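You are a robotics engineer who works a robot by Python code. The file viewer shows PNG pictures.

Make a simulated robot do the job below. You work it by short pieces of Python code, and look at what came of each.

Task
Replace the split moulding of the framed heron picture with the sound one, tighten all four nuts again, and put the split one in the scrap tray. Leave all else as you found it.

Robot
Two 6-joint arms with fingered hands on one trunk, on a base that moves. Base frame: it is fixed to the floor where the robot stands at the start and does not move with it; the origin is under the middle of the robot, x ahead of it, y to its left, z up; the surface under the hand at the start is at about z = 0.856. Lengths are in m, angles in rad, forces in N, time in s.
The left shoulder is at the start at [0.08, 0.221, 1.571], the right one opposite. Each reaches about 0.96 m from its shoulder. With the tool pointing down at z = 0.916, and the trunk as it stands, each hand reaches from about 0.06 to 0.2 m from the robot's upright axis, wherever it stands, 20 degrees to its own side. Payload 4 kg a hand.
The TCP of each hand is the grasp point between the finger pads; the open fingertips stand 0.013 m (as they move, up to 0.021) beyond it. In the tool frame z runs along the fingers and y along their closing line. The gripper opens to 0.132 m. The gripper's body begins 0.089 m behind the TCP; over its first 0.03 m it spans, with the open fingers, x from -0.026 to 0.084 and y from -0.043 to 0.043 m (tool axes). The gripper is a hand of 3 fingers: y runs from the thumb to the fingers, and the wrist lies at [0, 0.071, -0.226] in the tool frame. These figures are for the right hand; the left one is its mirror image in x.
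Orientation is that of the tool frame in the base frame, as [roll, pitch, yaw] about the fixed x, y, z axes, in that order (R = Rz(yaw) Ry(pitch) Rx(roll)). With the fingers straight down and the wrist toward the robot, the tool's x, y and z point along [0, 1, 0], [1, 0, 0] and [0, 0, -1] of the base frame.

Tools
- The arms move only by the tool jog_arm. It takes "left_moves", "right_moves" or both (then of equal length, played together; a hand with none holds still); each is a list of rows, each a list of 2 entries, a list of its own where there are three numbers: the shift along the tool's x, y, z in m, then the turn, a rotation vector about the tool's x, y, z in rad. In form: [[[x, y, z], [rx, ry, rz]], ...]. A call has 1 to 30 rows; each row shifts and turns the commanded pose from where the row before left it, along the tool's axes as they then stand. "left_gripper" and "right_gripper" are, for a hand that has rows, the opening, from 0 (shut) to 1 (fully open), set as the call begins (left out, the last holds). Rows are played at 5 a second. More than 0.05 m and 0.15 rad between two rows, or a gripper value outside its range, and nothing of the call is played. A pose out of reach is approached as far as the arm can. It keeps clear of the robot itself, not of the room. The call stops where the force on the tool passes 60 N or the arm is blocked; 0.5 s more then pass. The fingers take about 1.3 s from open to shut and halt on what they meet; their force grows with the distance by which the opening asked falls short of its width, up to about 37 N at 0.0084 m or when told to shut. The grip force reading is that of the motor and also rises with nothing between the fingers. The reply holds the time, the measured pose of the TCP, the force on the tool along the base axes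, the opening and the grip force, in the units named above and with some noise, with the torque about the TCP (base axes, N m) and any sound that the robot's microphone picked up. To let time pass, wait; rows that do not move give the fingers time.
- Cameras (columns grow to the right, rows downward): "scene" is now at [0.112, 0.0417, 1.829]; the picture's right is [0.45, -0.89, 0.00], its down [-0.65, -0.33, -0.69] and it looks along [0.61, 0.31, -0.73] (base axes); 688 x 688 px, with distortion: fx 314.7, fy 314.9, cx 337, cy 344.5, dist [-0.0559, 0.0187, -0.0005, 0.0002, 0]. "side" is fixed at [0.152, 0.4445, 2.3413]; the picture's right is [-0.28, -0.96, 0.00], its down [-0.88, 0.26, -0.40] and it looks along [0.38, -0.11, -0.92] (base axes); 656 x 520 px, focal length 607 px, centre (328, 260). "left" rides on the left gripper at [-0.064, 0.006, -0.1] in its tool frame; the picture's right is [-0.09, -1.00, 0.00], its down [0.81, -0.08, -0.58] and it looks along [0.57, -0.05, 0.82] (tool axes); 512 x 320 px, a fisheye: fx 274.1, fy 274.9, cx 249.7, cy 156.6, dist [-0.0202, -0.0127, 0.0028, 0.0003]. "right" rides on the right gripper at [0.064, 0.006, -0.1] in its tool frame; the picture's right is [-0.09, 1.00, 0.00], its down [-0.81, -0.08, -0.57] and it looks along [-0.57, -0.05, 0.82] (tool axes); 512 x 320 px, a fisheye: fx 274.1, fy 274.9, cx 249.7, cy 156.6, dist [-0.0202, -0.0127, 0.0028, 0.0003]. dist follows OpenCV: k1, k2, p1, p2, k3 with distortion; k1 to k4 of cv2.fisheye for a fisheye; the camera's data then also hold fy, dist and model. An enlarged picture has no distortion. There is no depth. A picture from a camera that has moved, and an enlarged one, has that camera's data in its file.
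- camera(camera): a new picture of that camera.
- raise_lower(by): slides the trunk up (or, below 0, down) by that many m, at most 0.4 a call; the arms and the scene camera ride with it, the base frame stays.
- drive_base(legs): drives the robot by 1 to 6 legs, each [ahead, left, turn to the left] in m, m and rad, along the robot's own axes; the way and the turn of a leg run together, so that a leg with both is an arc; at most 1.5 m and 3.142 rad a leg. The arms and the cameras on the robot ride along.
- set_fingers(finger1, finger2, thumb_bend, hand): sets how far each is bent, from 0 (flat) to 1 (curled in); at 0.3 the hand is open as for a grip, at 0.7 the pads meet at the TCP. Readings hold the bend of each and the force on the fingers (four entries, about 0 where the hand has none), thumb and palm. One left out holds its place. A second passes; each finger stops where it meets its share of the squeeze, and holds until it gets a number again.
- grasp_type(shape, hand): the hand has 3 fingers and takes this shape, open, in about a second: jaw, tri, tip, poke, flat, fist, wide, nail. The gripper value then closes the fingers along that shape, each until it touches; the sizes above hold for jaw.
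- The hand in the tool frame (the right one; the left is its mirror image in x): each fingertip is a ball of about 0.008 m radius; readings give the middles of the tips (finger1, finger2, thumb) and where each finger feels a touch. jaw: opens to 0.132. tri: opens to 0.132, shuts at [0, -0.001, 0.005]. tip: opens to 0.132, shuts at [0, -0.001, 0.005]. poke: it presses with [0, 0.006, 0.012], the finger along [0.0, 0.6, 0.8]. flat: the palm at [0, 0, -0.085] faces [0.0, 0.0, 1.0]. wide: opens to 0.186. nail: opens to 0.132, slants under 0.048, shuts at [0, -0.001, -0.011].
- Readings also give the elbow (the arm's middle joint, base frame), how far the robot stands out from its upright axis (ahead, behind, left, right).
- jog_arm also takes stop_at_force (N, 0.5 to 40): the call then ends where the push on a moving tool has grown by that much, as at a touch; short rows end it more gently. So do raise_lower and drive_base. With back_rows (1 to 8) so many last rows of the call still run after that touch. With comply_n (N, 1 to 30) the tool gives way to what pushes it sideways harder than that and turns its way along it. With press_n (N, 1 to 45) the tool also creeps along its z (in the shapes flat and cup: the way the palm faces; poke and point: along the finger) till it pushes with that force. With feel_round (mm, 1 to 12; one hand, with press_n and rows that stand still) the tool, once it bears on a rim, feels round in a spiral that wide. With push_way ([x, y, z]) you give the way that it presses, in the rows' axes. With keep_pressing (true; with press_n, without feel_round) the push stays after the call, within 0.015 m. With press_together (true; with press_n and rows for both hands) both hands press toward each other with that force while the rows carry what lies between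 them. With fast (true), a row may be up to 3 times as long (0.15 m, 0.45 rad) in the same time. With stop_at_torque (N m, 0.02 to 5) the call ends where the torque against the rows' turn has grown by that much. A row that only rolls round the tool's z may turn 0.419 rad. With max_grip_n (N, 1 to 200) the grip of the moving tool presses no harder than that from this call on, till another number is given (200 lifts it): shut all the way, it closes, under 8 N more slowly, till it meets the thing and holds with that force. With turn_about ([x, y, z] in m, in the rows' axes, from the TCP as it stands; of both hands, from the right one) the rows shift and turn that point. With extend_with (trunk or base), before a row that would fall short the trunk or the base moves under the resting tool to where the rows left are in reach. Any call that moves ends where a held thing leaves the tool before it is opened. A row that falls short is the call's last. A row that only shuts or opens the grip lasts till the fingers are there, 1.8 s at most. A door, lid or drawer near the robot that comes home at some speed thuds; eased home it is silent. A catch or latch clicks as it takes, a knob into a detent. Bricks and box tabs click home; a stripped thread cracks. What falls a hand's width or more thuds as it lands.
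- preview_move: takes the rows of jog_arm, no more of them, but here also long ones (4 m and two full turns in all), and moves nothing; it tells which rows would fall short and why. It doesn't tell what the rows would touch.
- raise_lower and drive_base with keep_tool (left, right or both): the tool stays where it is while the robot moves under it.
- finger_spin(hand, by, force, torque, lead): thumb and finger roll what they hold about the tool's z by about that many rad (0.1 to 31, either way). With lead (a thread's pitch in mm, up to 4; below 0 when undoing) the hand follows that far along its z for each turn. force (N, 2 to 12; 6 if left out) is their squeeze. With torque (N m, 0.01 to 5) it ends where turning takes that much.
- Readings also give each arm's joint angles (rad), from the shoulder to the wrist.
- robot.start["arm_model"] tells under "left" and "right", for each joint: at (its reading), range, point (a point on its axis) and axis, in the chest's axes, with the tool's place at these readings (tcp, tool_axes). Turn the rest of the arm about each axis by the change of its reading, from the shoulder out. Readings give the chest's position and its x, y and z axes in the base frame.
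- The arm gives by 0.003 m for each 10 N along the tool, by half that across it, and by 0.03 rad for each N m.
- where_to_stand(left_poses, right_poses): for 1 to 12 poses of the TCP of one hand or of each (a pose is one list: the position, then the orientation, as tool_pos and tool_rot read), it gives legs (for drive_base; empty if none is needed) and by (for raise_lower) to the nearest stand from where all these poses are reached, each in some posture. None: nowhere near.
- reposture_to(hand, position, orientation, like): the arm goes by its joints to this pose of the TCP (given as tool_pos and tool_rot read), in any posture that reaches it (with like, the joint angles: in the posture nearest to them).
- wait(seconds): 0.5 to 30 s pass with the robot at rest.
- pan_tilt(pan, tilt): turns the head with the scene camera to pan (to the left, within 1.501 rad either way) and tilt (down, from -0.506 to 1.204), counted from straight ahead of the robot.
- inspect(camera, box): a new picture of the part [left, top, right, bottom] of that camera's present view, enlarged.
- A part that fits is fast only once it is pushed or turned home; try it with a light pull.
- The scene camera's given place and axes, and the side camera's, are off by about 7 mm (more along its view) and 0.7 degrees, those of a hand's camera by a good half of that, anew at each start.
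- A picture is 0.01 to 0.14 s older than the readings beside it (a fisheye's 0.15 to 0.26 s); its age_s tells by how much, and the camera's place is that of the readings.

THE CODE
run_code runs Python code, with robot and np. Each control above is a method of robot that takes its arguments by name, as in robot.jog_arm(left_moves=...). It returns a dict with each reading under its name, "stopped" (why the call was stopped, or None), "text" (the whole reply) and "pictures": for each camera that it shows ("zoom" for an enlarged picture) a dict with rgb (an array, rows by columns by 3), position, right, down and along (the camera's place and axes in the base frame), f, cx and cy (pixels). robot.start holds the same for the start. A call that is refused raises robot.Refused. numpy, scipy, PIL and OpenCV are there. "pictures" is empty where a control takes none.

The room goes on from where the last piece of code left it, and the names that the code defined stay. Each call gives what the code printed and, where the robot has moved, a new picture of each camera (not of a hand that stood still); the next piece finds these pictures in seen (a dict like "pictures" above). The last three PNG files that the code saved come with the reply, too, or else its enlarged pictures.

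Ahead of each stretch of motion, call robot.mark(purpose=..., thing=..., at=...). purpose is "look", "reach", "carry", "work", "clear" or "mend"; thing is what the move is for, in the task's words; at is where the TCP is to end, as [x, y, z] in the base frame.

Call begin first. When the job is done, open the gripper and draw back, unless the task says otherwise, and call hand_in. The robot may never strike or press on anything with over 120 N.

Request:
begin()

```text
The code runs in /workdir/runs/start0.
clock: 0.0
left_tool_pos: [0.3304, 0.7092, 1.0382]
left_tool_rot: [-3.14, 0.001, 1.572]
left_ft_force: [-0.8, -0.1, -0.2]
left_ft_torque: [-0.02, -0.01, 0.03]
left_width: 0.1317
left_grasp_force: 0.1
left_shape: jaw
left_bend: [0.3, 0.3, 0.3]
left_finger forces: [0.0, 0.0, 0.1, 0.0, 0.0, 0.0]
left_fingertips: [[-0.012, 0.0736, 0.0048], [0.0121, 0.0733, 0.0048], [-0.0002, -0.075, 0.004]]
left_joint angles: [0.993, 0.578, 0.0, 1.068, -0.628, -1.99, -1.154]
left_elbow: [0.2109, 0.4203, 1.2766]
right_tool_pos: [0.6241, -0.0672, 1.01]
right_tool_rot: [-3.138, 0.002, 1.571]
right_ft_force: [-0.9, 0.5, 0.2]
right_ft_torque: [-0.02, 0.02, 0.0]
right_width: 0.1318
right_grasp_force: 0.1
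right_shape: jaw
right_bend: [0.3, 0.3, 0.3]
right_finger forces: [0.0, 0.0, 0.0, 0.1, 0.0, 0.0]
right_fingertips: [[0.0125, 0.0743, 0.0055], [-0.0114, 0.0742, 0.0045], [0.0004, -0.0745, 0.0043]]
right_joint angles: [-0.244, 0.843, 0.0, 0.503, 0.173, -2.021, 0.264]
right_elbow: [0.376, -0.1467, 1.3487]
trunk travel left (down, up): [-0.824, 0.016]
robot x, y, heading: [-0.0011, 0.0003, -0.004]
stands out: [0.757, 0.29, 0.762, 0.305]
chest position: [0.0043, 0.0025, 1.5719]
chest axes: [[1.0, 0.0, -0.0029], [0.0, 1.0, -0.0018], [0.0029, 0.0018, 1.0]]
head pan, tilt: [0.464, 0.81]
at 0 s; pictures: scene, right, left, side
```

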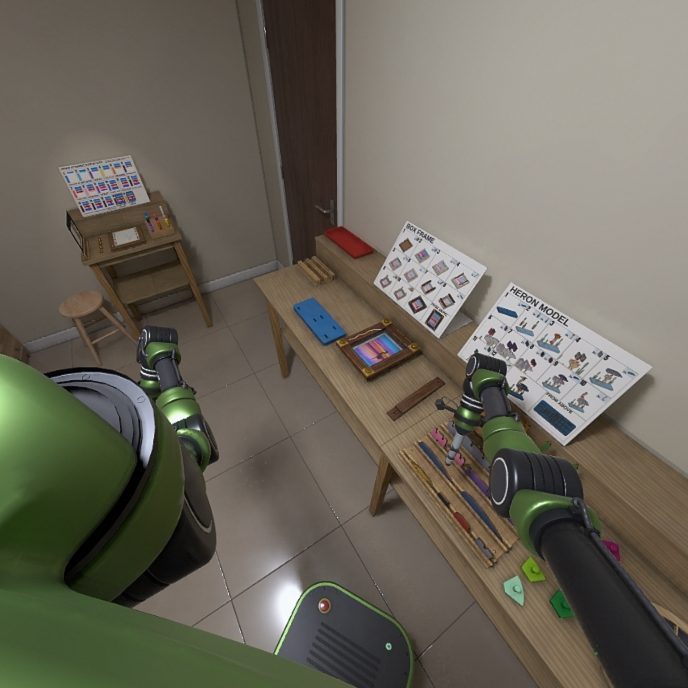

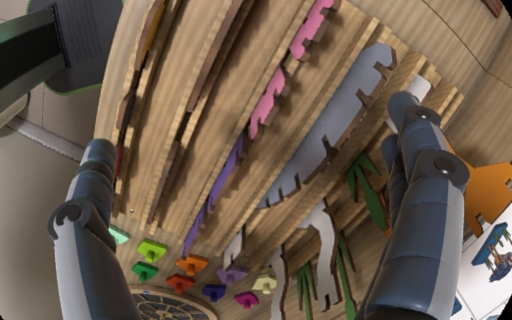

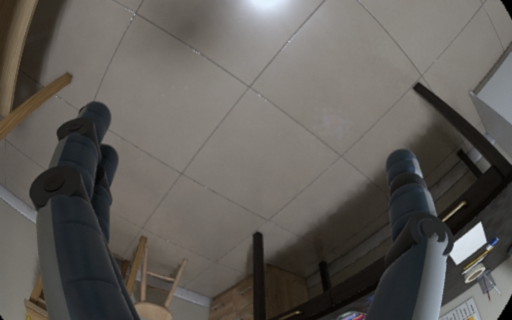

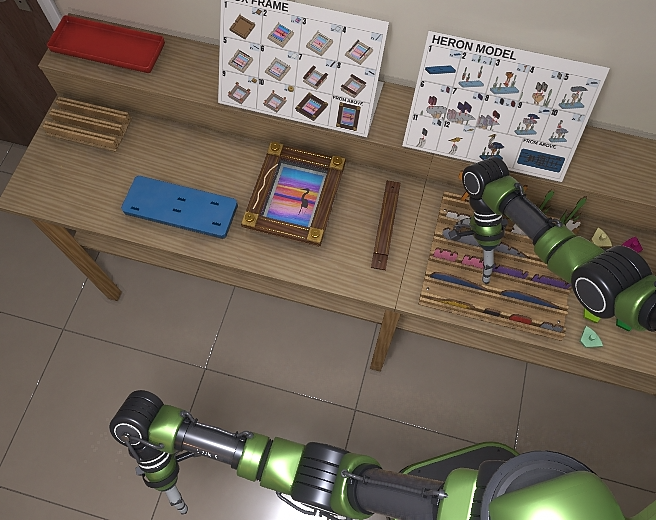

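```python
from PIL import Image
import json
def save(p,name,scale=1):
    im=Image.fromarray(p['rgb'])
    if scale!=1: im=im.resize((int(im.width*scale),int(im.height*scale)),Image.LANCZOS)
    im.save(name)
print(robot.start.keys())
print(robot.start['arm_model'])
for k,v in robot.start['pictures'].items(): print(k,{a:b for a,b in v.items() if a!='rgb'})
r=robot.inspect(camera='side',box=[230,130,360,260]); z1=r['pictures']['zoom']; save(z1,'a.png'); print({a:b for a,b in z1.items() if a!='rgb'}, z1['rgb'].shape)
r=robot.inspect(camera='side',box=[210,0,400,150]); z2=r['pictures']['zoom']; save(z2,'b.png')
r=robot.inspect(camera='scene',box=[325,300,455,430]); z3=r['pictures']['zoom']; save(z3,'c.png')
```

```text
dict_keys(['stopped', 'text', 'clock', 'left_tool_pos', 'left_tool_rot', 'left_ft_force', 'left_ft_torque', 'left_width', 'left_grasp_force', 'left_shape', 'left_bend', 'left_finger forces', 'left_fingertips', 'left_joint angles', 'left_elbow', 'right_tool_pos', 'right_tool_rot', 'right_ft_force', 'right_ft_torque', 'right_width', 'right_grasp_force', 'right_shape', 'right_bend', 'right_finger forces', 'right_fingertips', 'right_joint angles', 'right_elbow', 'trunk travel left (down, up)', 'robot x, y, heading', 'stands out', 'chest position', 'chest axes', 'head pan, tilt', 'pictures', 'arm_model'])
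{'left': {'at': [0.99222, 0.57805, 0.0, 1.06797, -0.62867, -1.98968, -1.15296], 'range': [[-1.8675, 1.8675], [-1.15192, 2.16421], [0.0, 0.0], [0.03491, 2.56563], [-2.86234, 2.86234], [-2.00713, 2.00713], [-3.00197, 3.00197]], 'point': [[0.0751, 0.2179, 0.1044], [0.0754, 0.2181, 0.0007], [0.1093, 0.2697, -0.0933], [0.2057, 0.4167, -0.2919], [0.267, 0.5105, -0.3211], [0.3937, 0.7047, -0.303], [0.349, 0.7048, -0.3568]], 'axis': [[-0.0029, -0.0018, 1.0], [0.8373, -0.5468, 0.0015], [0.0, 0.0, 0.0], [0.8373, -0.5468, 0.0015], [-0.545, -0.8348, -0.0781], [0.703, -0.4042, -0.5851], [0.6391, -0.0019, 0.7691]], 'slides': [False, False, False, False, False, False, False], 'tcp': [0.3241, 0.7053, -0.5289], 'tool_axes': [[-0.0001, 1.0, 0.0026], [1.0, 0.0001, 0.0048], [0.0048, 0.0026, -1.0]]}, 'right': {'at': [-0.24365, 0.84352, 0.0, 0.50213, 0.17349, -2.02144, 0.26407], 'range': [[-1.8675, 1.8675], [-1.15192, 2.16421], [0.0, 0.0], [0.03491, 2.56563], [-2.86234, 2.86234], [-2.00713, 2.00713], [-3.00197, 3.00197]], 'point': [[0.0751, -0.2238, 0.1036], [0.0754, -0.2236, 0.0], [0.1572, -0.2032, -0.0746], [0.3723, -0.1496, -0.22], [0.4678, -0.1258, -0.2811], [0.688, -0.071, -0.3323], [0.6432, -0.0708, -0.3861]], 'axis': [[0.0029, 0.0018, -1.0], [0.2413, -0.9705, -0.001], [0.0, 0.0, 0.0], [0.2413, -0.9705, -0.001], [0.9466, 0.2356, -0.2201], [0.2007, -0.9649, -0.1693], [-0.6393, 0.0019, -0.7689]], 'slides': [False, False, False, False, False, False, False], 'tcp': [0.6183, -0.0704, -0.5582], 'tool_axes': [[0.0, 1.0, 0.0025], [1.0, 0.0, 0.0045], [0.0045, 0.0025, -1.0]]}}
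scene {'position': array([0.112 , 0.0417, 1.829 ]), 'right': array([ 4.481e-01, -8.940e-01,  3.000e-04]), 'down': array([-0.6498, -0.3259, -0.6867]), 'along': array([ 0.614 ,  0.3075, -0.727 ]), 'f': 314.7, 'cx': 337.0, 'cy': 344.5, 'fy': 314.9, 'dist': array([-0.0559,  0.0187, -0.0005,  0.0002,  0.    ]), 'model': 'radial', 'age_s': 0.021}
right {'position': array([ 0.63  , -0.0031,  1.1071]), 'right': array([ 0.9957, -0.0922, -0.0022]), 'down': array([-0.0741, -0.8133,  0.577 ]), 'along': array([-0.055 , -0.5744, -0.8168]), 'f': 274.1, 'cx': 249.7, 'cy': 156.6, 'fy': 274.9, 'dist': array([-0.0202, -0.0127,  0.0028,  0.0003]), 'model': 'fisheye', 'age_s': 0.214}
left {'position': array([0.3363, 0.6451, 1.1368]), 'right': array([-0.9957, -0.0924,  0.0017]), 'down': array([-0.0746,  0.8154,  0.5741]), 'along': array([-0.0544,  0.5716, -0.8188]), 'f': 274.1, 'cx': 249.7, 'cy': 156.6, 'fy': 274.9, 'dist': array([-0.0202, -0.0127,  0.0028,  0.0003]), 'model': 'fisheye', 'age_s': 0.179}
side {'position': array([0.152 , 0.4445, 2.3413]), 'right': array([-0.2778, -0.9606,  0.    ]), 'down': array([-0.8819,  0.2551, -0.3965]), 'along': array([ 0.3809, -0.1102, -0.918 ]), 'f': 606.9, 'cx': 328.0, 'cy': 260.0, 'age_s': 0.074}
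{'position': array([0.152 , 0.4445, 2.3413]), 'right': array([-0.2778, -0.9606,  0.    ]), 'down': array([-0.8819,  0.2551, -0.3965]), 'along': array([ 0.3809, -0.1102, -0.918 ]), 'f': 2427.7, 'cx': 460.0, 'cy': 520.0, 'age_s': 0.074} (520, 656, 3)
at 0 s; pictures: a.png, b.png, c.png
```

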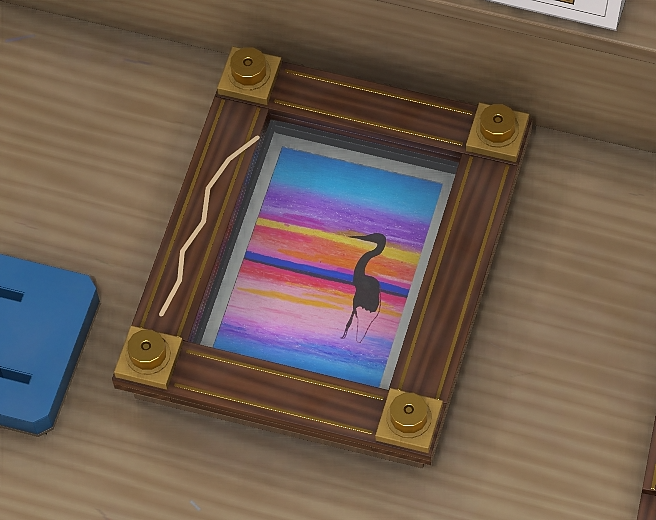

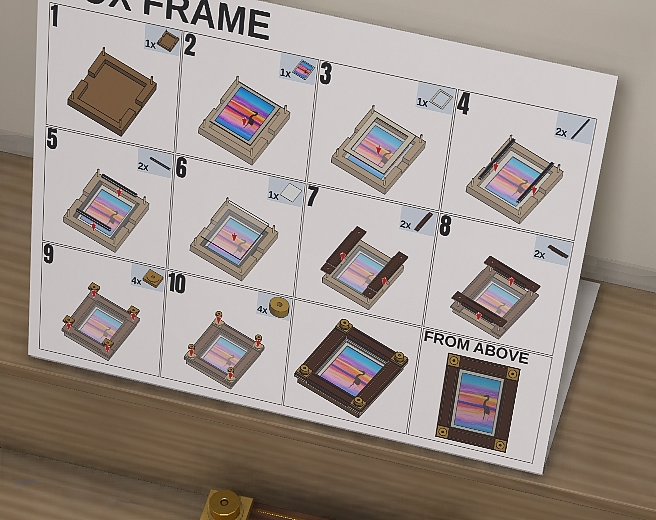

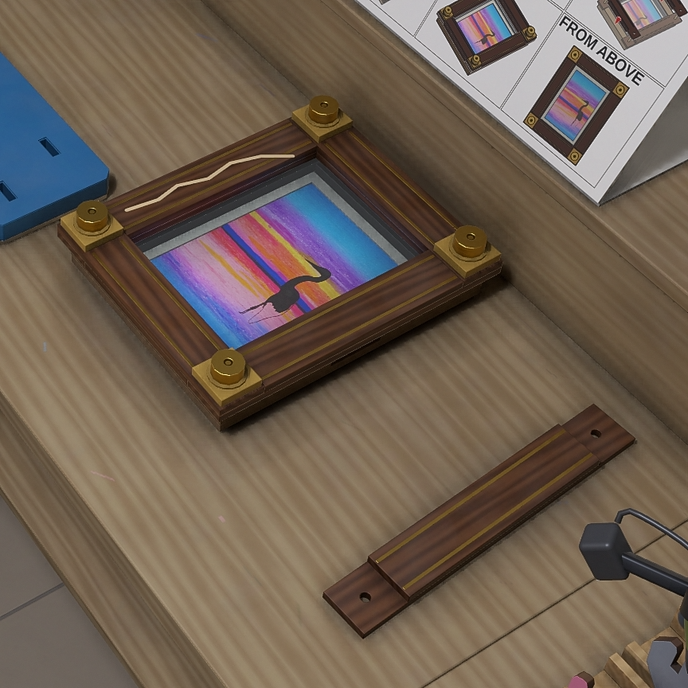

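```python
r=robot.inspect(camera='side',box=[290,50,385,130]); save(r['pictures']['zoom'],'a.png',1.6)
r=robot.inspect(camera='scene',box=[375,270,460,345]); save(r['pictures']['zoom'],'b.png',1.5)
r=robot.inspect(camera='scene',box=[375,220,490,335]); save(r['pictures']['zoom'],'c.png',1.5)
```

```text
at 0 s; pictures: a.png, b.png, c.png
```

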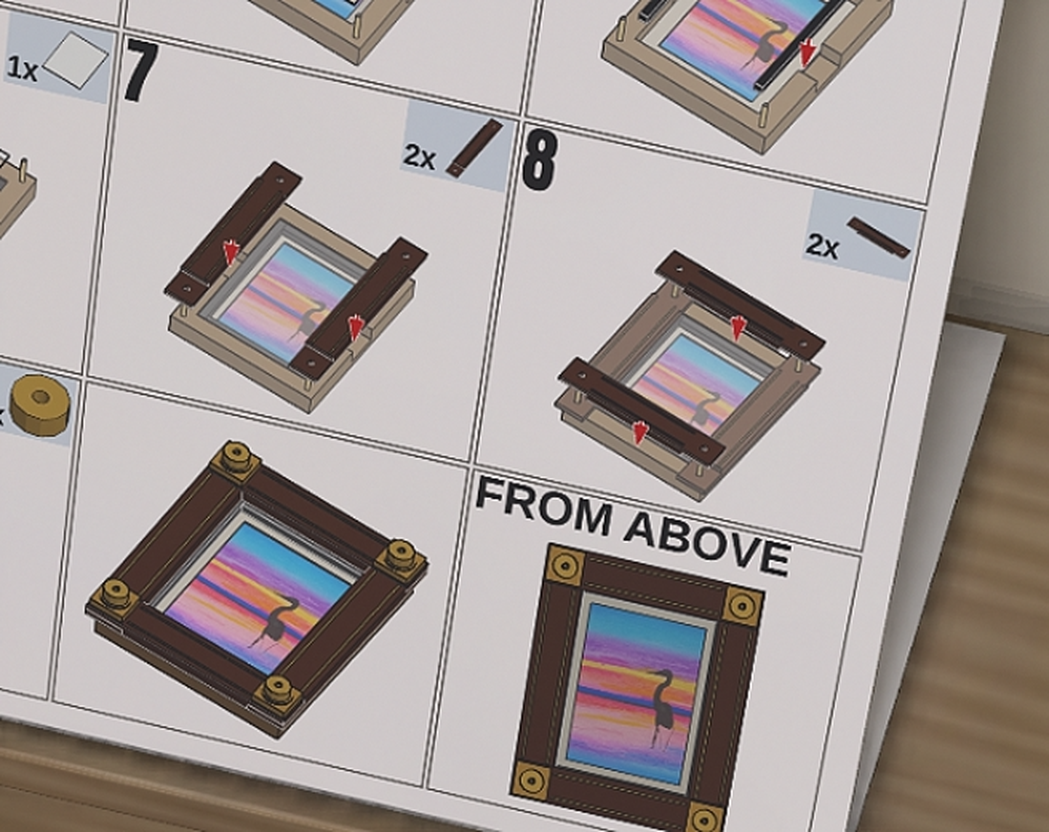

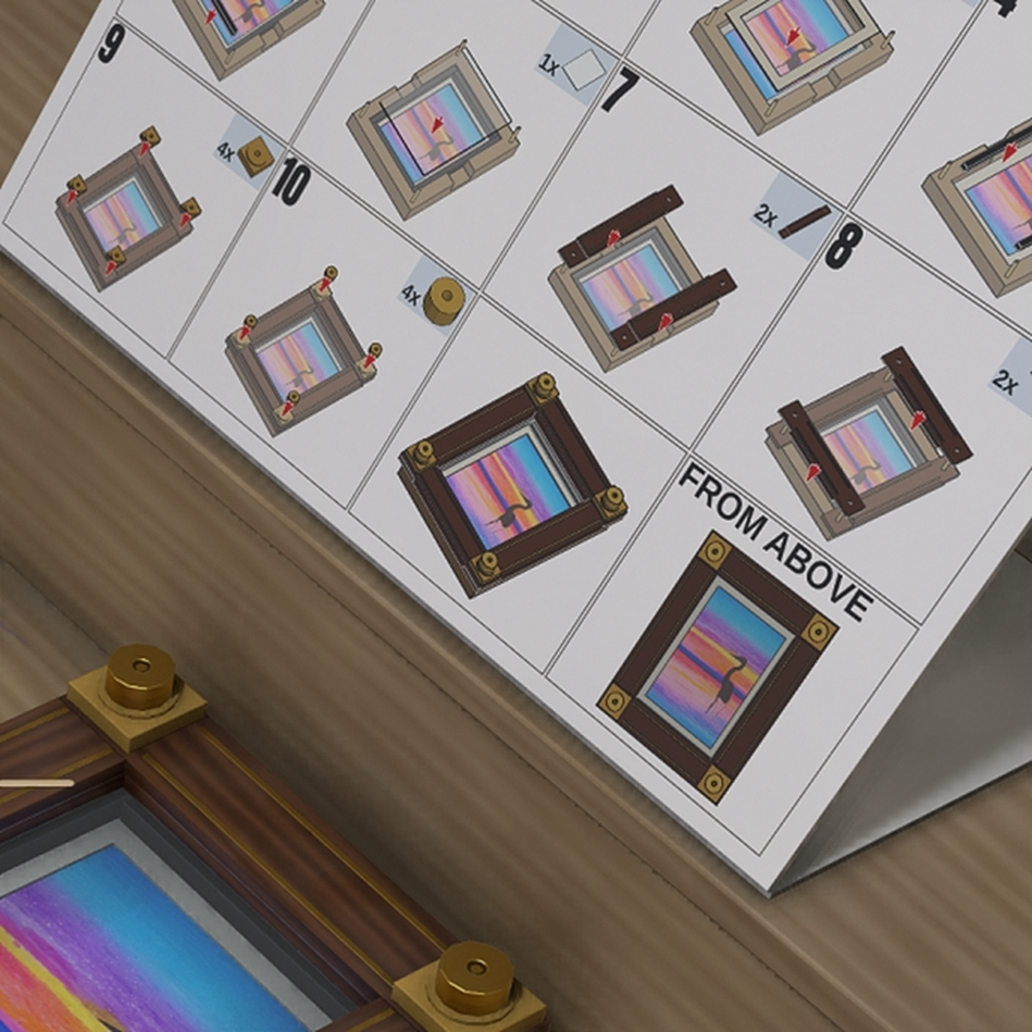

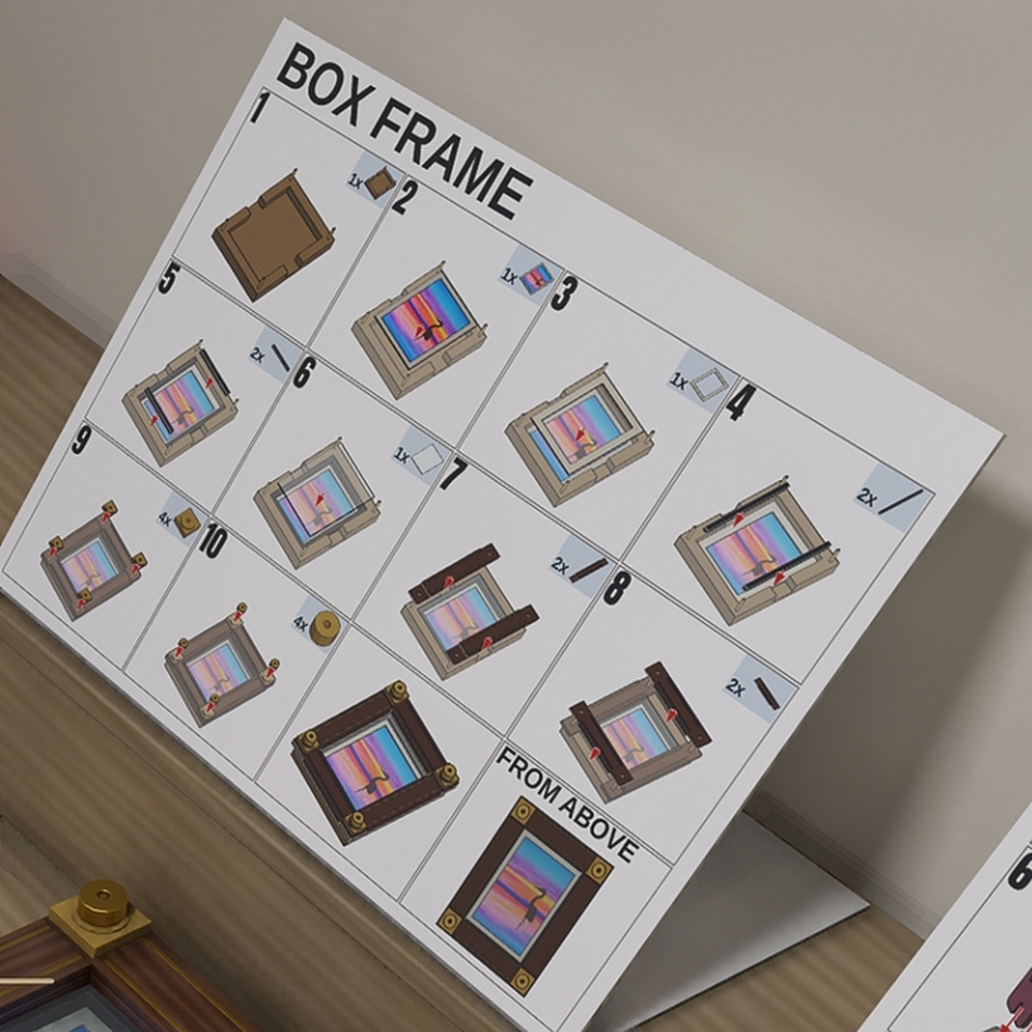

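```python
import cv2
from scipy.spatial.transform import Rotation as Rot
from scipy.optimize import least_squares
def ray(p,u,v):
    fy=p.get('fy',p['f'])
    if 'dist' in p and p.get('dist') is not None:
        K=np.array([[p['f'],0,p['cx']],[0,fy,p['cy']],[0,0,1.]])
        pt=np.array([[[u,v]]],float)
        if p['model']=='fisheye': x,y=cv2.fisheye.undistortPoints(pt,K,np.array(p['dist'],float))[0,0]
        else: x,y=cv2.undistortPoints(pt,K,np.array(p['dist'],float))[0,0]
    else: x,y=(u-p['cx'])/p['f'],(v-p['cy'])/fy
    d=x*np.array(p['right'])+y*np.array(p['down'])+np.array(p['along'])
    return np.array(p['position'],float),d/np.linalg.norm(d)
def proj(p,X):
    X=np.atleast_2d(np.array(X,float))-np.array(p['position'])
    C=np.stack([X@p['right'],X@p['down'],X@p['along']],1)
    fy=p.get('fy',p['f'])
    K=np.array([[p['f'],0,p['cx']],[0,fy,p['cy']],[0,0,1.]])
    if 'dist' in p and p.get('dist') is not None:
        if p['model']=='fisheye': uv=cv2.fisheye.projectPoints(C[None],np.zeros(3),np.zeros(3),K,np.array(p['dist'],float))[0][0]
        else: uv=cv2.projectPoints(C,np.zeros(3),np.zeros(3),K,np.array(p['dist'],float))[0][:,0]
    else: uv=np.stack([C[:,0]/C[:,2]*p['f']+p['cx'],C[:,1]/C[:,2]*fy+p['cy']],1)
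    return uv
def onz(p,u,v,z):
    o,d=ray(p,u,v); return o+d*(z-o[2])/d[2]
def tri(*obs):
    A=np.zeros((3,3));b=np.zeros(3);R=[]
    for p,u,v in obs:
        o,d=ray(p,u,v);M=np.eye(3)-np.outer(d,d);A+=M;b+=M@o;R.append((o,M))
    X=np.linalg.solve(A,b)
    return X,[round(float(np.linalg.norm(M@(X-o))),4) for o,M in R]
np.set_printoptions(precision=4,suppress=True,linewidth=150)
nuts={'FL':((248,62),(323,105)),'FR':((498,119),(470,237)),'NL':((146,345),(91,210)),'NR':((409,409),(228,362))}
P={}
for k,(a,b) in nuts.items():
    P[k],e=tri((z1,*a),(z3,*b)); print(k,P[k],e)
for a,b in [('FL','FR'),('NL','NR'),('FL','NL'),('FR','NR')]:
    d=P[a]-P[b];print(a,b,np.linalg.norm(d),np.degrees(np.arctan2(d[1],d[0])))
r=robot.inspect(camera='side',box=[335,170,445,280]); z4=r['pictures']['zoom']; save(z4,'a.png',1.5)
r=robot.inspect(camera='scene',box=[330,325,390,385]); z5=r['pictures']['zoom']; save(z5,'b.png',1.5)
r=robot.inspect(camera='side',box=[30,0,250,250]); z6=r['pictures']['zoom']; save(z6,'c.png',1.5)
```

```text
FL [1.1434 0.3135 0.8829] [0.0032, 0.0032]
FR [1.0472 0.1558 0.885 ] [0.0036, 0.0036]
NL [0.9428 0.4356 0.8824] [0.0031, 0.0031]
NR [0.8475 0.2774 0.8823] [0.0034, 0.0034]
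FL FR 0.18478234911801444 58.609066366467836
NL NR 0.1846622712869689 58.913221942221995
FL NL 0.23481609510035312 -31.322113606531207
FR NR 0.2338512232255056 -31.3489709638716
at 0 s; pictures: a.png, b.png, c.png
```

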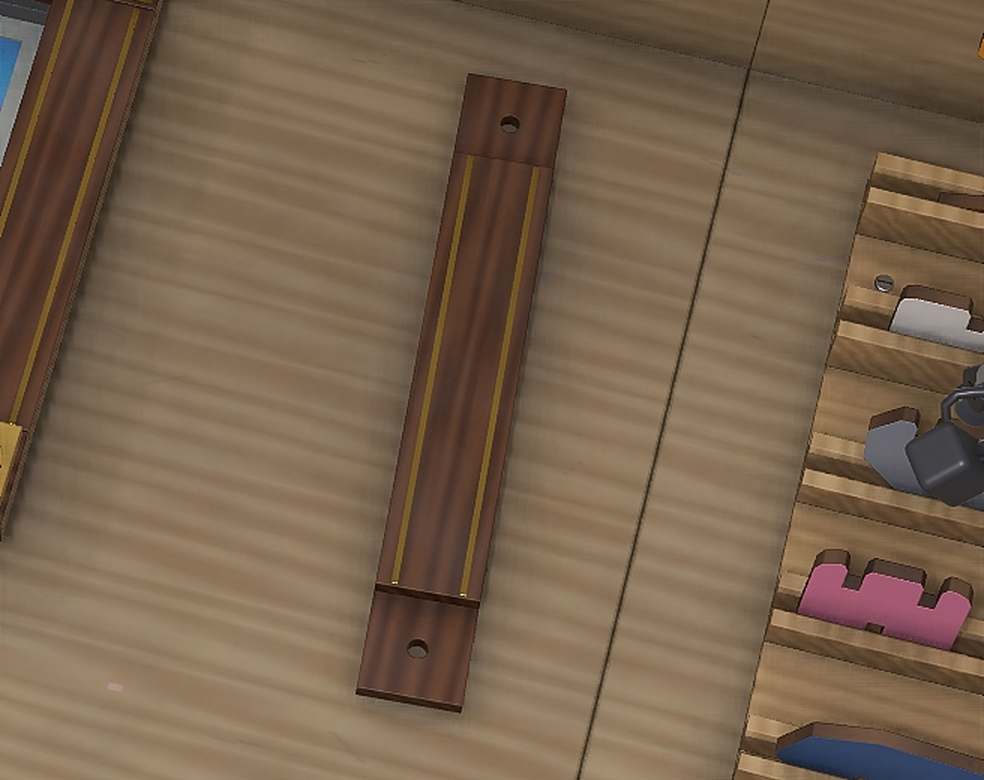

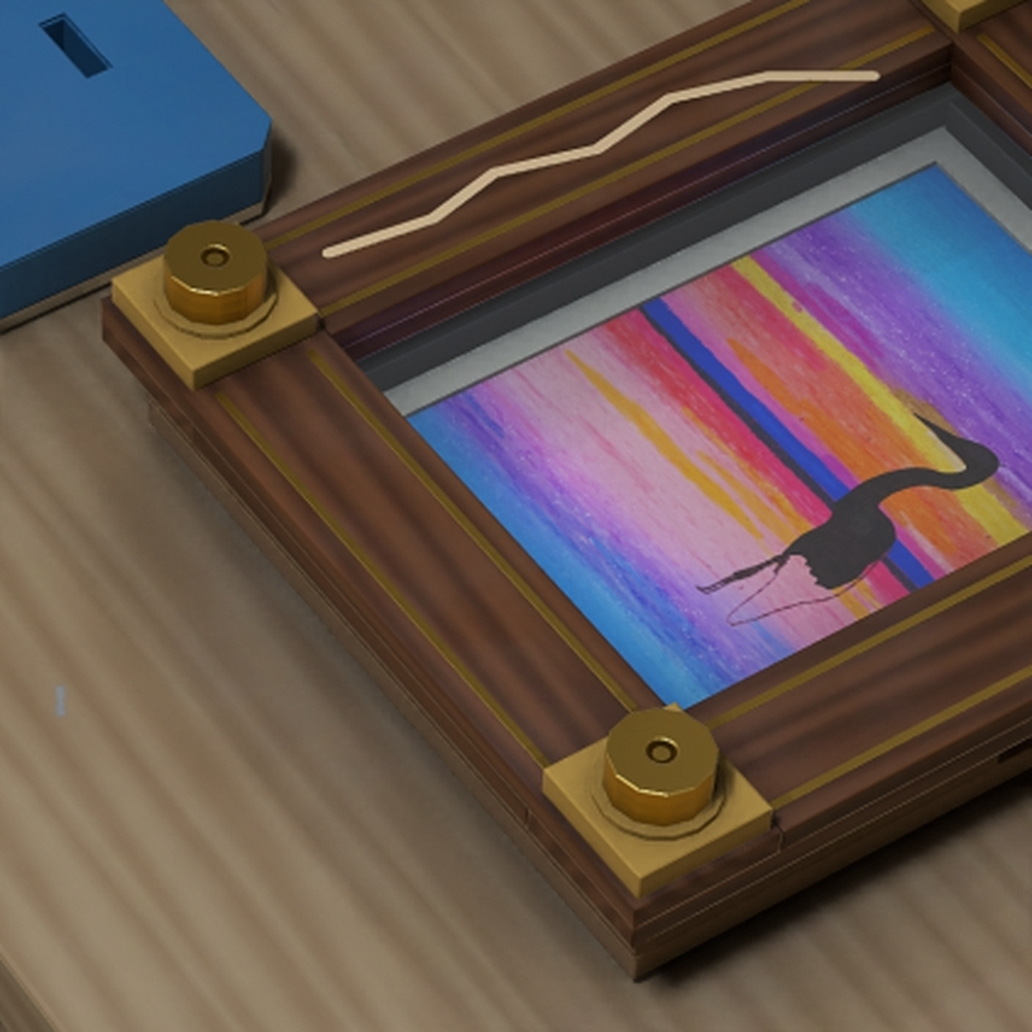

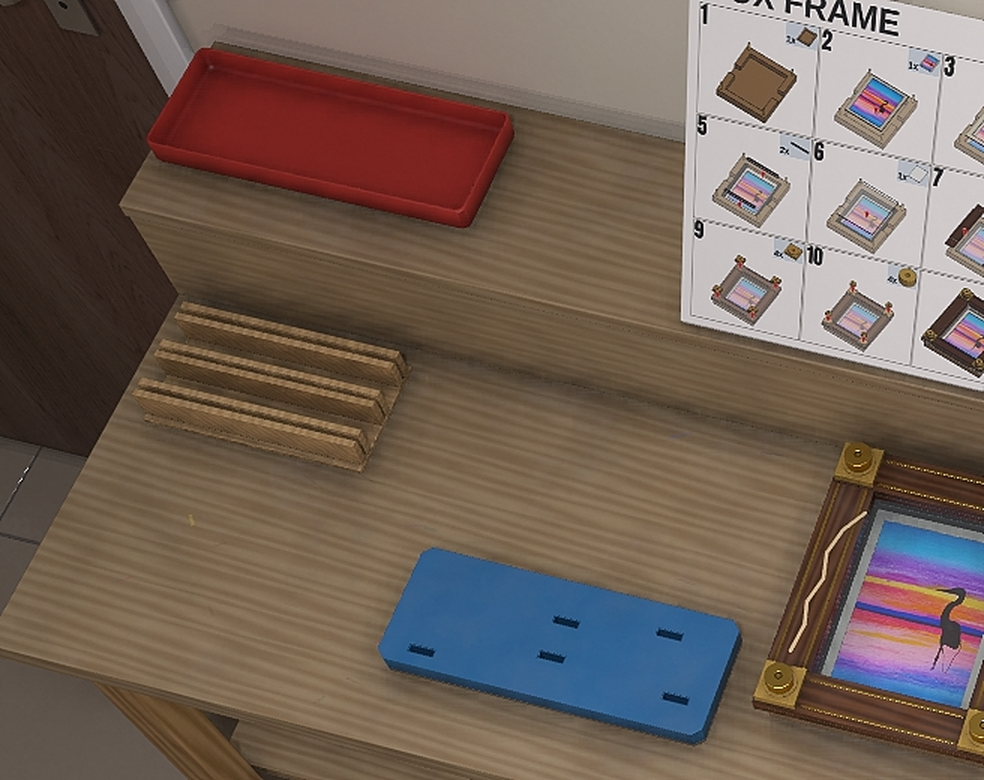

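```python
s=1.5
for n,a,b in [('holeF',(510/s,124/s),(596,434)),('holeN',(417/s,648/s),(365,598)),('cFL',(468/s,74/s),(593,404)),('cFR',(567/s,90/s),(636,440)),('cNL',(357/s,689/s),(323,594)),('cNR',(462/s,707/s),(362,632)),('cNRb',(461/s,712/s),(363,638)),('stepNL',(377/s,581/s),(369,556)),('stepNR',(481/s,600/s),(409,594))]:
    print(n,*tri((z4,*a),(z3,*b)))
r=robot.inspect(camera='scene',box=[245,215,385,355]); z7=r['pictures']['zoom']; save(z7,'a.png',1.5)
r=robot.inspect(camera='scene',box=[330,350,470,490]); z8=r['pictures']['zoom']; save(z8,'b.png',1.5)
r=robot.inspect(camera='side',box=[200,110,460,380]); z9=r['pictures']['zoom']; save(z9,'c.png',1.5)
```

```text
holeF [0.95   0.0186 0.8268] [0.0043, 0.0043]
holeN [0.7429 0.1261 0.8213] [0.0036, 0.0036]
cFL [0.9766 0.0276 0.8272] [0.0043, 0.0043]
cFR [ 0.9599 -0.0096  0.8244] [0.0044, 0.0044]
cNL [0.7334 0.1534 0.8203] [0.0036, 0.0036]
cNR [0.7124 0.1186 0.8284] [0.0038, 0.0038]
cNRb [0.7145 0.1173 0.8179] [0.004, 0.004]
stepNL [0.7702 0.1341 0.8308] [0.0036, 0.0036]
stepNR [0.7495 0.0992 0.8366] [0.004, 0.004]
at 0 s; pictures: a.png, b.png, c.png
```

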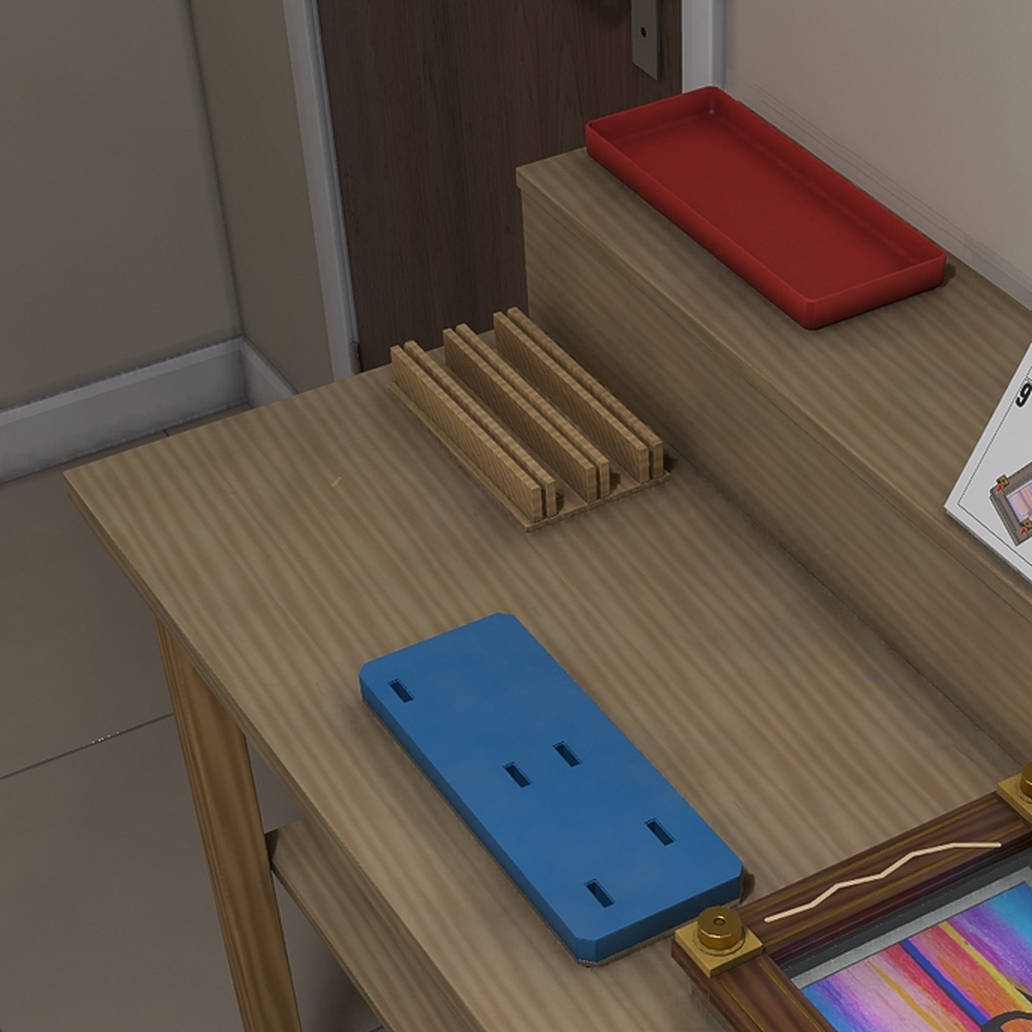

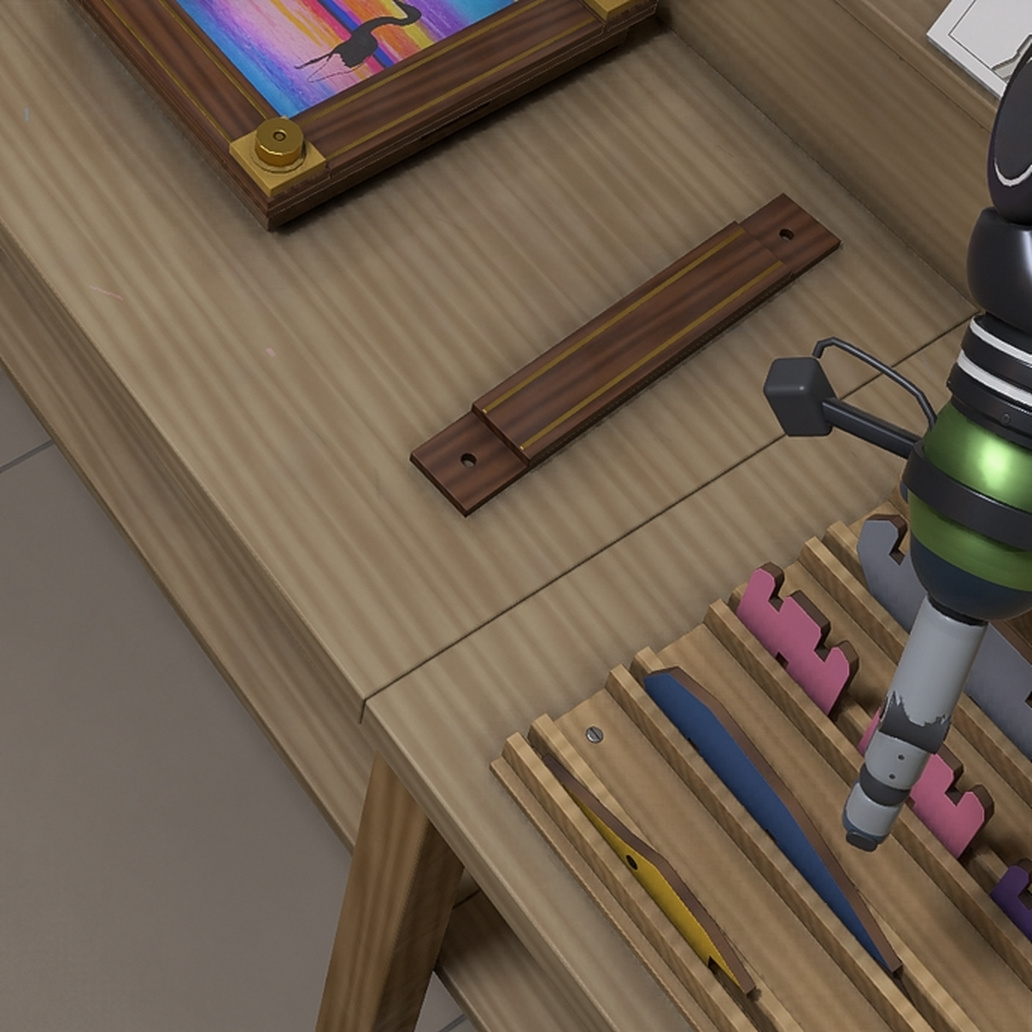

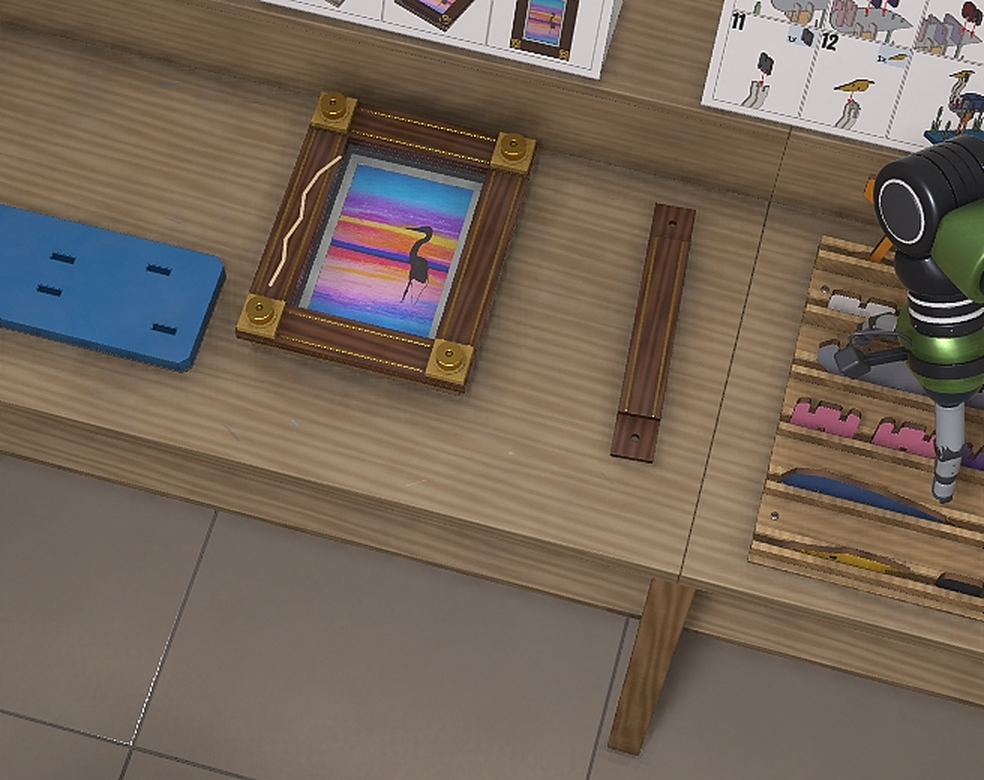

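```python
s=1.5
def S(t): return (t[0]/s,t[1]/s)
Q={}
for n,(pa,a),(pb,b) in [
 ('seamFront',(z9,S((680,575))),(z8,S((366,699)))),
 ('shelfCorner',(z6,S((121,204))),(z7,S((517,170)))),
 ('sheetNL',(z6,S((682,320))),(z7,S((945,507)))),
 ('trayNLtop',(z6,S((150,138))),(z7,S((587,124)))),
 ('trayFLtop',(z6,S((202,49))),(z7,S((716,87)))),
 ('trayFRtop',(z6,S((511,114))),(z7,S((945,253)))),
 ('trayNRtop',(z6,S((465,210))),(z7,S((806,301)))),
 ('rackNR',(z6,S((362,469))),(z7,S((528,528)))),
 ('yellow',(z6,S((191,520))),(z7,S((336,482)))),
 ('slot1',(z6,S((421,650))),(z7,S((401,690)))),
 ('slot5',(z6,S((676,698))),(z7,S((598,893)))),
 ('slot4',(z6,S((670,634))),(z7,S((659,832)))),
 ('blueFR',(z6,S((737,620))),(z7,S((742,862)))),
 ('blueNR',(z6,S((703,731))),(z7,S((597,939)))),
 ('blueFL',(z6,S((432,548))),(z7,S((510,614)))),
 ('spot',(z9,S((511,453))),(z8,S((270,352)))),
 ('bluespot',(z9,S((295,423))),(z8,S((26,114)))),
 ('screw',(z9,S((775,516))),(z8,S((594,734)))),
 ('rackcorner',(z9,S((749,560))),(z8,S((491,764)))),
 ]:
    Q[n],e=tri((pa,*a),(pb,*b)); print(n,Q[n],e)
zt=0.82
for n,p,uv in [('tblNL',z7,S((64,473))),('edge2',z7,S((470,1000))),('seamF',z8,S((366,699))),('seamBack',z4,S((749,69))),('backline',z4,S((460,2))),('back2',z7,S((900,668)))]:
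    print(n,onz(p,*uv,zt))
```

```text
seamFront [0.6043 0.1271 0.8138] [0.0044, 0.0044]
shelfCorner [1.5659 0.9148 0.9387] [0.0019, 0.0019]
sheetNL [1.2766 0.4369 0.9554] [0.0031, 0.0031]
trayNLtop [1.6052 0.8714 0.9696] [0.001, 0.001]
trayFLtop [1.7088 0.8119 0.9662] [0.0037, 0.0037]
trayFRtop [1.5317 0.5415 0.9791] [0.0021, 0.0021]
trayNRtop [1.4287 0.6025 0.9802] [0.0003, 0.0003]
rackNR [1.3057 0.7669 0.8124] [0.0025, 0.0025]
yellow [1.3004 0.9324 0.8042] [0.0029, 0.0029]
slot1 [1.0826 0.7388 0.8346] [0.0032, 0.0032]
slot5 [0.9681 0.5282 0.84  ] [0.0028, 0.0028]
slot4 [1.0334 0.5199 0.8391] [0.0029, 0.0029]
blueFR [1.0262 0.4588 0.8462] [0.0026, 0.0026]
blueNR [0.9312 0.511  0.8404] [0.0047, 0.0047]
blueFL [1.1837 0.712  0.8372] [0.0029, 0.0029]
spot [0.763  0.2421 0.8139] [0.0035, 0.0035]
bluespot [0.8497 0.431  0.8141] [0.0035, 0.0035]
screw [0.6309 0.0264 0.8242] [0.004, 0.004]
rackcorner [0.5974 0.0638 0.822 ] [0.0036, 0.0036]
tblNL [1.2031 1.108  0.82  ]
edge2 [0.8751 0.5628 0.82  ]
seamF [0.6054 0.1244 0.82  ]
seamBack [ 0.9475 -0.0818  0.82  ]
backline [1.0105 0.0216 0.82  ]
back2 [1.2741 0.4539 0.82  ]
at 0 s; pictures: none, as the robot has not moved
```

```python
sc0=robot.start['pictures']['scene']; sd0=robot.start['pictures']['side']
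TH=np.radians(-31.3); U=np.array([np.cos(TH),np.sin(TH),0]); V=np.array([-np.sin(TH),np.cos(TH),0]); Z=np.array([0,0,1.])
RT=np.stack([U,V,Z],1)
def toT(X): return np.array(X)@RT
def toB(t): return RT@np.array(t,float)
for k in P: print(k,toT(P[k]))
for k in Q: print(k,toT(Q[k]))
print('leg',toT(onz(sd0,377,369,0)),toT(onz(sc0,374,514,0)),'leg2',toT(onz(sd0,115,299,0)),toT(onz(sc0,286,376,0)))
for z in (0.15,0.25,0.35):
    print(z,[onz(sc0,*uv,z) for uv in [(330,582),(370,598),(405,625),(414,660),(280,645)]],[onz(sd0,*uv,z) for uv in [(490,443),(420,462)]])
AM=robot.start['arm_model']
def fk(h,q,full=False):
    m=AM[h]; R=np.eye(3); t=np.zeros(3); pts=[];axs=[]
    for i in range(7):
        a=np.array(m['axis'][i]); p=np.array(m['point'][i])
        pts.append(R@p+t); axs.append(R@a)
        n=np.linalg.norm(a)
        if n<0.5: continue
        Ri=Rot.from_rotvec(a/n*(q[i]-m['at'][i])).as_matrix()
        t=R@(p-Ri@p)+t; R=R@Ri
    pos=R@np.array(m['tcp'])+t; Rt=R@np.array(m['tool_axes']).T
    return (pos,Rt,np.array(pts),np.array(axs)) if full else (pos,Rt)
IDX=[0,1,3,4,5,6]
def ik(h,pos,Rt,q0,it=60):
    q=np.array(q0,float); rg=np.array(AM[h]['range'])
    for _ in range(it):
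        p,R,pts,axs=fk(h,q,True)
        e=np.r_[pos-p,0.3*Rot.from_matrix(Rt@R.T).as_rotvec()]
        if np.linalg.norm(e)<1e-4: break
        J=np.stack([np.r_[np.cross(axs[i],p-pts[i]),0.3*axs[i]] for i in IDX],1)
        dq=J.T@np.linalg.solve(J@J.T+1e-4*np.eye(6),e)
        n=np.abs(dq).max()
        if n>0.4: dq*=0.4/n
        q[IDX]+=dq; q=np.clip(q,rg[:,0],rg[:,1])
    marg=min(min(q[i]-rg[i,0],rg[i,1]-q[i]) for i in IDX)
    return q,np.linalg.norm(e),marg
def Rdown(yaw):  # yaw of tool y from +x
    y=np.array([np.cos(yaw),np.sin(yaw),0]); z=np.array([0,0,-1.]); return np.stack([np.cross(y,z),y,z],1)
q0=np.array(AM['right']['at'])
for dz in (-0.35,-0.45,-0.55):
  for yaw in (-90,-45,0,45,90):
    print('dz',dz,'yaw',yaw)
    for x in (0.4,0.5,0.6,0.7,0.8):
        row=[]
        for y in (0.2,0.1,0,-0.1,-0.2,-0.3,-0.4):
            q,e,m=ik('right',np.array([x,y,dz-0.0]),Rdown(np.radians(yaw)),q0)
            row.append('%5.2f'%m if e<1e-3 else '  -- ')
        print('  ',x,' '.join(row))
```

```text
FL [0.8141 0.8619 0.8829]
FR [0.8138 0.6771 0.885 ]
NL [0.5793 0.862  0.8824]
NR [0.58   0.6773 0.8823]
seamFront [0.4504 0.4225 0.8138]
shelfCorner [0.8627 1.5952 0.9387]
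sheetNL [0.8638 1.0366 0.9554]
trayNLtop [0.9189 1.5785 0.9696]
trayFLtop [1.0383 1.5815 0.9662]
trayFRtop [1.0275 1.2585 0.9791]
trayNRtop [0.9078 1.257  0.9802]
rackNR [0.7173 1.3336 0.8124]
yellow [0.6267 1.4723 0.8042]
slot1 [0.5412 1.1937 0.8346]
slot5 [0.5528 0.9542 0.84  ]
slot4 [0.6129 0.9811 0.8391]
blueFR [0.6385 0.9251 0.8462]
blueNR [0.5302 0.9204 0.8404]
blueFL [0.6415 1.2233 0.8372]
spot [0.5262 0.6032 0.8139]
bluespot [0.5022 0.8097 0.8141]
screw [0.5253 0.3503 0.8242]
rackcorner [0.4773 0.3648 0.822 ]
leg [0.4781 0.4177 0.    ] [0.4968 0.3942 0.    ] leg2 [0.4795 1.5184 0.    ] [0.5074 1.4869 0.    ]
0.15 [array([0.2445, 0.1419, 0.15  ]), array([ 0.2704, -0.0358,  0.15  ]), array([ 0.252 , -0.1976,  0.15  ]), array([ 0.1692, -0.2615,  0.15  ]), array([-0.0261,  0.2234,  0.15  ])] [array([ 0.2382, -0.1673,  0.15  ]), array([0.2465, 0.0878, 0.15  ])]
0.25 [array([0.2366, 0.1359, 0.25  ]), array([ 0.261 , -0.0312,  0.25  ]), array([ 0.2437, -0.1833,  0.25  ]), array([ 0.1658, -0.2434,  0.25  ]), array([-0.0179,  0.2125,  0.25  ])] [array([ 0.2343, -0.1394,  0.25  ]), array([0.2421, 0.1041, 0.25  ])]
0.35 [array([0.2288, 0.1299, 0.35  ]), array([ 0.2516, -0.0266,  0.35  ]), array([ 0.2353, -0.1691,  0.35  ]), array([ 0.1624, -0.2253,  0.35  ]), array([-0.0096,  0.2017,  0.35  ])] [array([ 0.2304, -0.1115,  0.35  ]), array([0.2378, 0.1204, 0.35  ])]
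dz -0.35 yaw -90
   0.4  0.29  0.15  0.02   --    --    --    -- 
   0.5  0.35  0.20  0.06   --    --    --    -- 
   0.6  0.46  0.29  0.14  0.02   --    --    -- 
   0.7   --   0.47  0.30  0.17  0.07  0.00   -- 
   0.8   --    --    --    --    --    --    -- 
dz -0.35 yaw -45
   0.4   --    --    --    --    --    --    -- 
   0.5  0.00   --    --    --    --    --    -- 
   0.6  0.15   --    --    --    --    --    -- 
   0.7   --    --    --    --    --    --    -- 
   0.8   --    --    --    --    --    --    -- 
dz -0.35 yaw 0
   0.4   --    --    --    --    --    --    -- 
   0.5   --    --    --    --    --    --    -- 
   0.6   --    --    --    --    --    --    -- 
   0.7   --    --    --    --    --    --    -- 
   0.8   --    --    --    --    --    --    -- 
dz -0.35 yaw 45
   0.4   --    --    --    --    --    --    -- 
   0.5   --    --    --    --    --    --    -- 
   0.6   --    --    --    --    --    --    -- 
   0.7   --    --    --    --    --    --    -- 
   0.8   --    --    --    --    --    --    -- 
dz -0.35 yaw 90
   0.4   --    --    --    --    --    --    -- 
   0.5   --    --    --    --    --    --    -- 
   0.6   --    --    --    --    --    --   0.08
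   0.7   --    --   0.02   --   0.03  0.12  0.24
   0.8   --    --    --    --    --    --    -- 
dz -0.45 yaw -90
   0.4  0.51  0.39  0.26  0.10   --    --    -- 
   0.5  0.56  0.40  0.26  0.12   --    --    -- 
   0.6  0.67  0.48  0.33  0.20  0.08   --    -- 
   0.7   --   0.52  0.49  0.35  0.25  0.19  0.21
   0.8   --    --    --    --    --    --    -- 
dz -0.45 yaw -45
   0.4  0.14   --    --    --    --    --    -- 
   0.5  0.18   --    --    --    --    --    -- 
   0.6  0.18  0.10   --    --    --    --    -- 
   0.7   --    --    --   0.08   --   0.07   -- 
   0.8   --    --    --    --    --    --    -- 
dz -0.45 yaw 0
   0.4   --    --    --    --    --    --    -- 
   0.5   --    --    --    --    --    --    -- 
   0.6   --    --    --    --    --    --    -- 
   0.7   --    --    --    --    --    --    -- 
   0.8   --    --    --    --    --    --    -- 
dz -0.45 yaw 45
   0.4   --    --    --    --    --    --    -- 
   0.5   --    --    --    --    --    --    -- 
   0.6   --    --    --    --    --    --    -- 
   0.7   --    --    --    --    --   0.02  0.18
   0.8   --    --    --    --    --    --    -- 
dz -0.45 yaw 90
   0.4   --    --    --    --    --   0.02  0.19
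   0.5   --    --    --    --    --   0.06  0.20
   0.6   --    --    --    --   0.03  0.14  0.27
   0.7   --    --    --   0.18  0.21  0.30  0.42
   0.8   --    --    --    --    --    --    -- 
dz -0.55 yaw -90
   0.4  0.64  0.64  0.50  0.34  0.14   --    -- 
   0.5  0.79  0.63  0.48  0.33  0.19  0.05   -- 
   0.6  0.52  0.71  0.55  0.40  0.28  0.19  0.14
   0.7   --    --   0.08  0.59  0.50  0.33   -- 
   0.8   --    --    --    --    --    --    -- 
dz -0.55 yaw -45
   0.4  0.34  0.18  0.03   --    --    --    -- 
   0.5  0.40  0.20  0.04   --    --    --    -- 
   0.6   --   0.39  0.16  0.01   --    --    -- 
   0.7   --    --    --    --    --    --    -- 
   0.8   --    --    --    --    --    --    -- 
dz -0.55 yaw 0
   0.4   --    --    --    --    --    --    -- 
   0.5   --    --    --    --    --    --    -- 
   0.6   --    --    --    --    --    --    -- 
   0.7   --    --    --    --    --    --    -- 
   0.8   --    --    --    --    --    --    -- 
dz -0.55 yaw 45
   0.4   --    --    --    --    --    --    -- 
   0.5   --    --    --    --    --    --    -- 
   0.6   --    --    --    --    --    --   0.09
   0.7   --    --    --    --    --    --    -- 
   0.8   --    --    --    --    --    --    -- 
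dz -0.55 yaw 90
   0.4   --    --    --    --   0.06  0.25  0.43
   0.5   --    --    --   0.01  0.12  0.27  0.42
   0.6   --    --   0.15  0.16  0.23  0.35  0.48
   0.7   --    --    --    --    --   0.55  0.50
   0.8   --    --    --    --    --    --    --
at 0 s; pictures: none, as the robot has not moved
```

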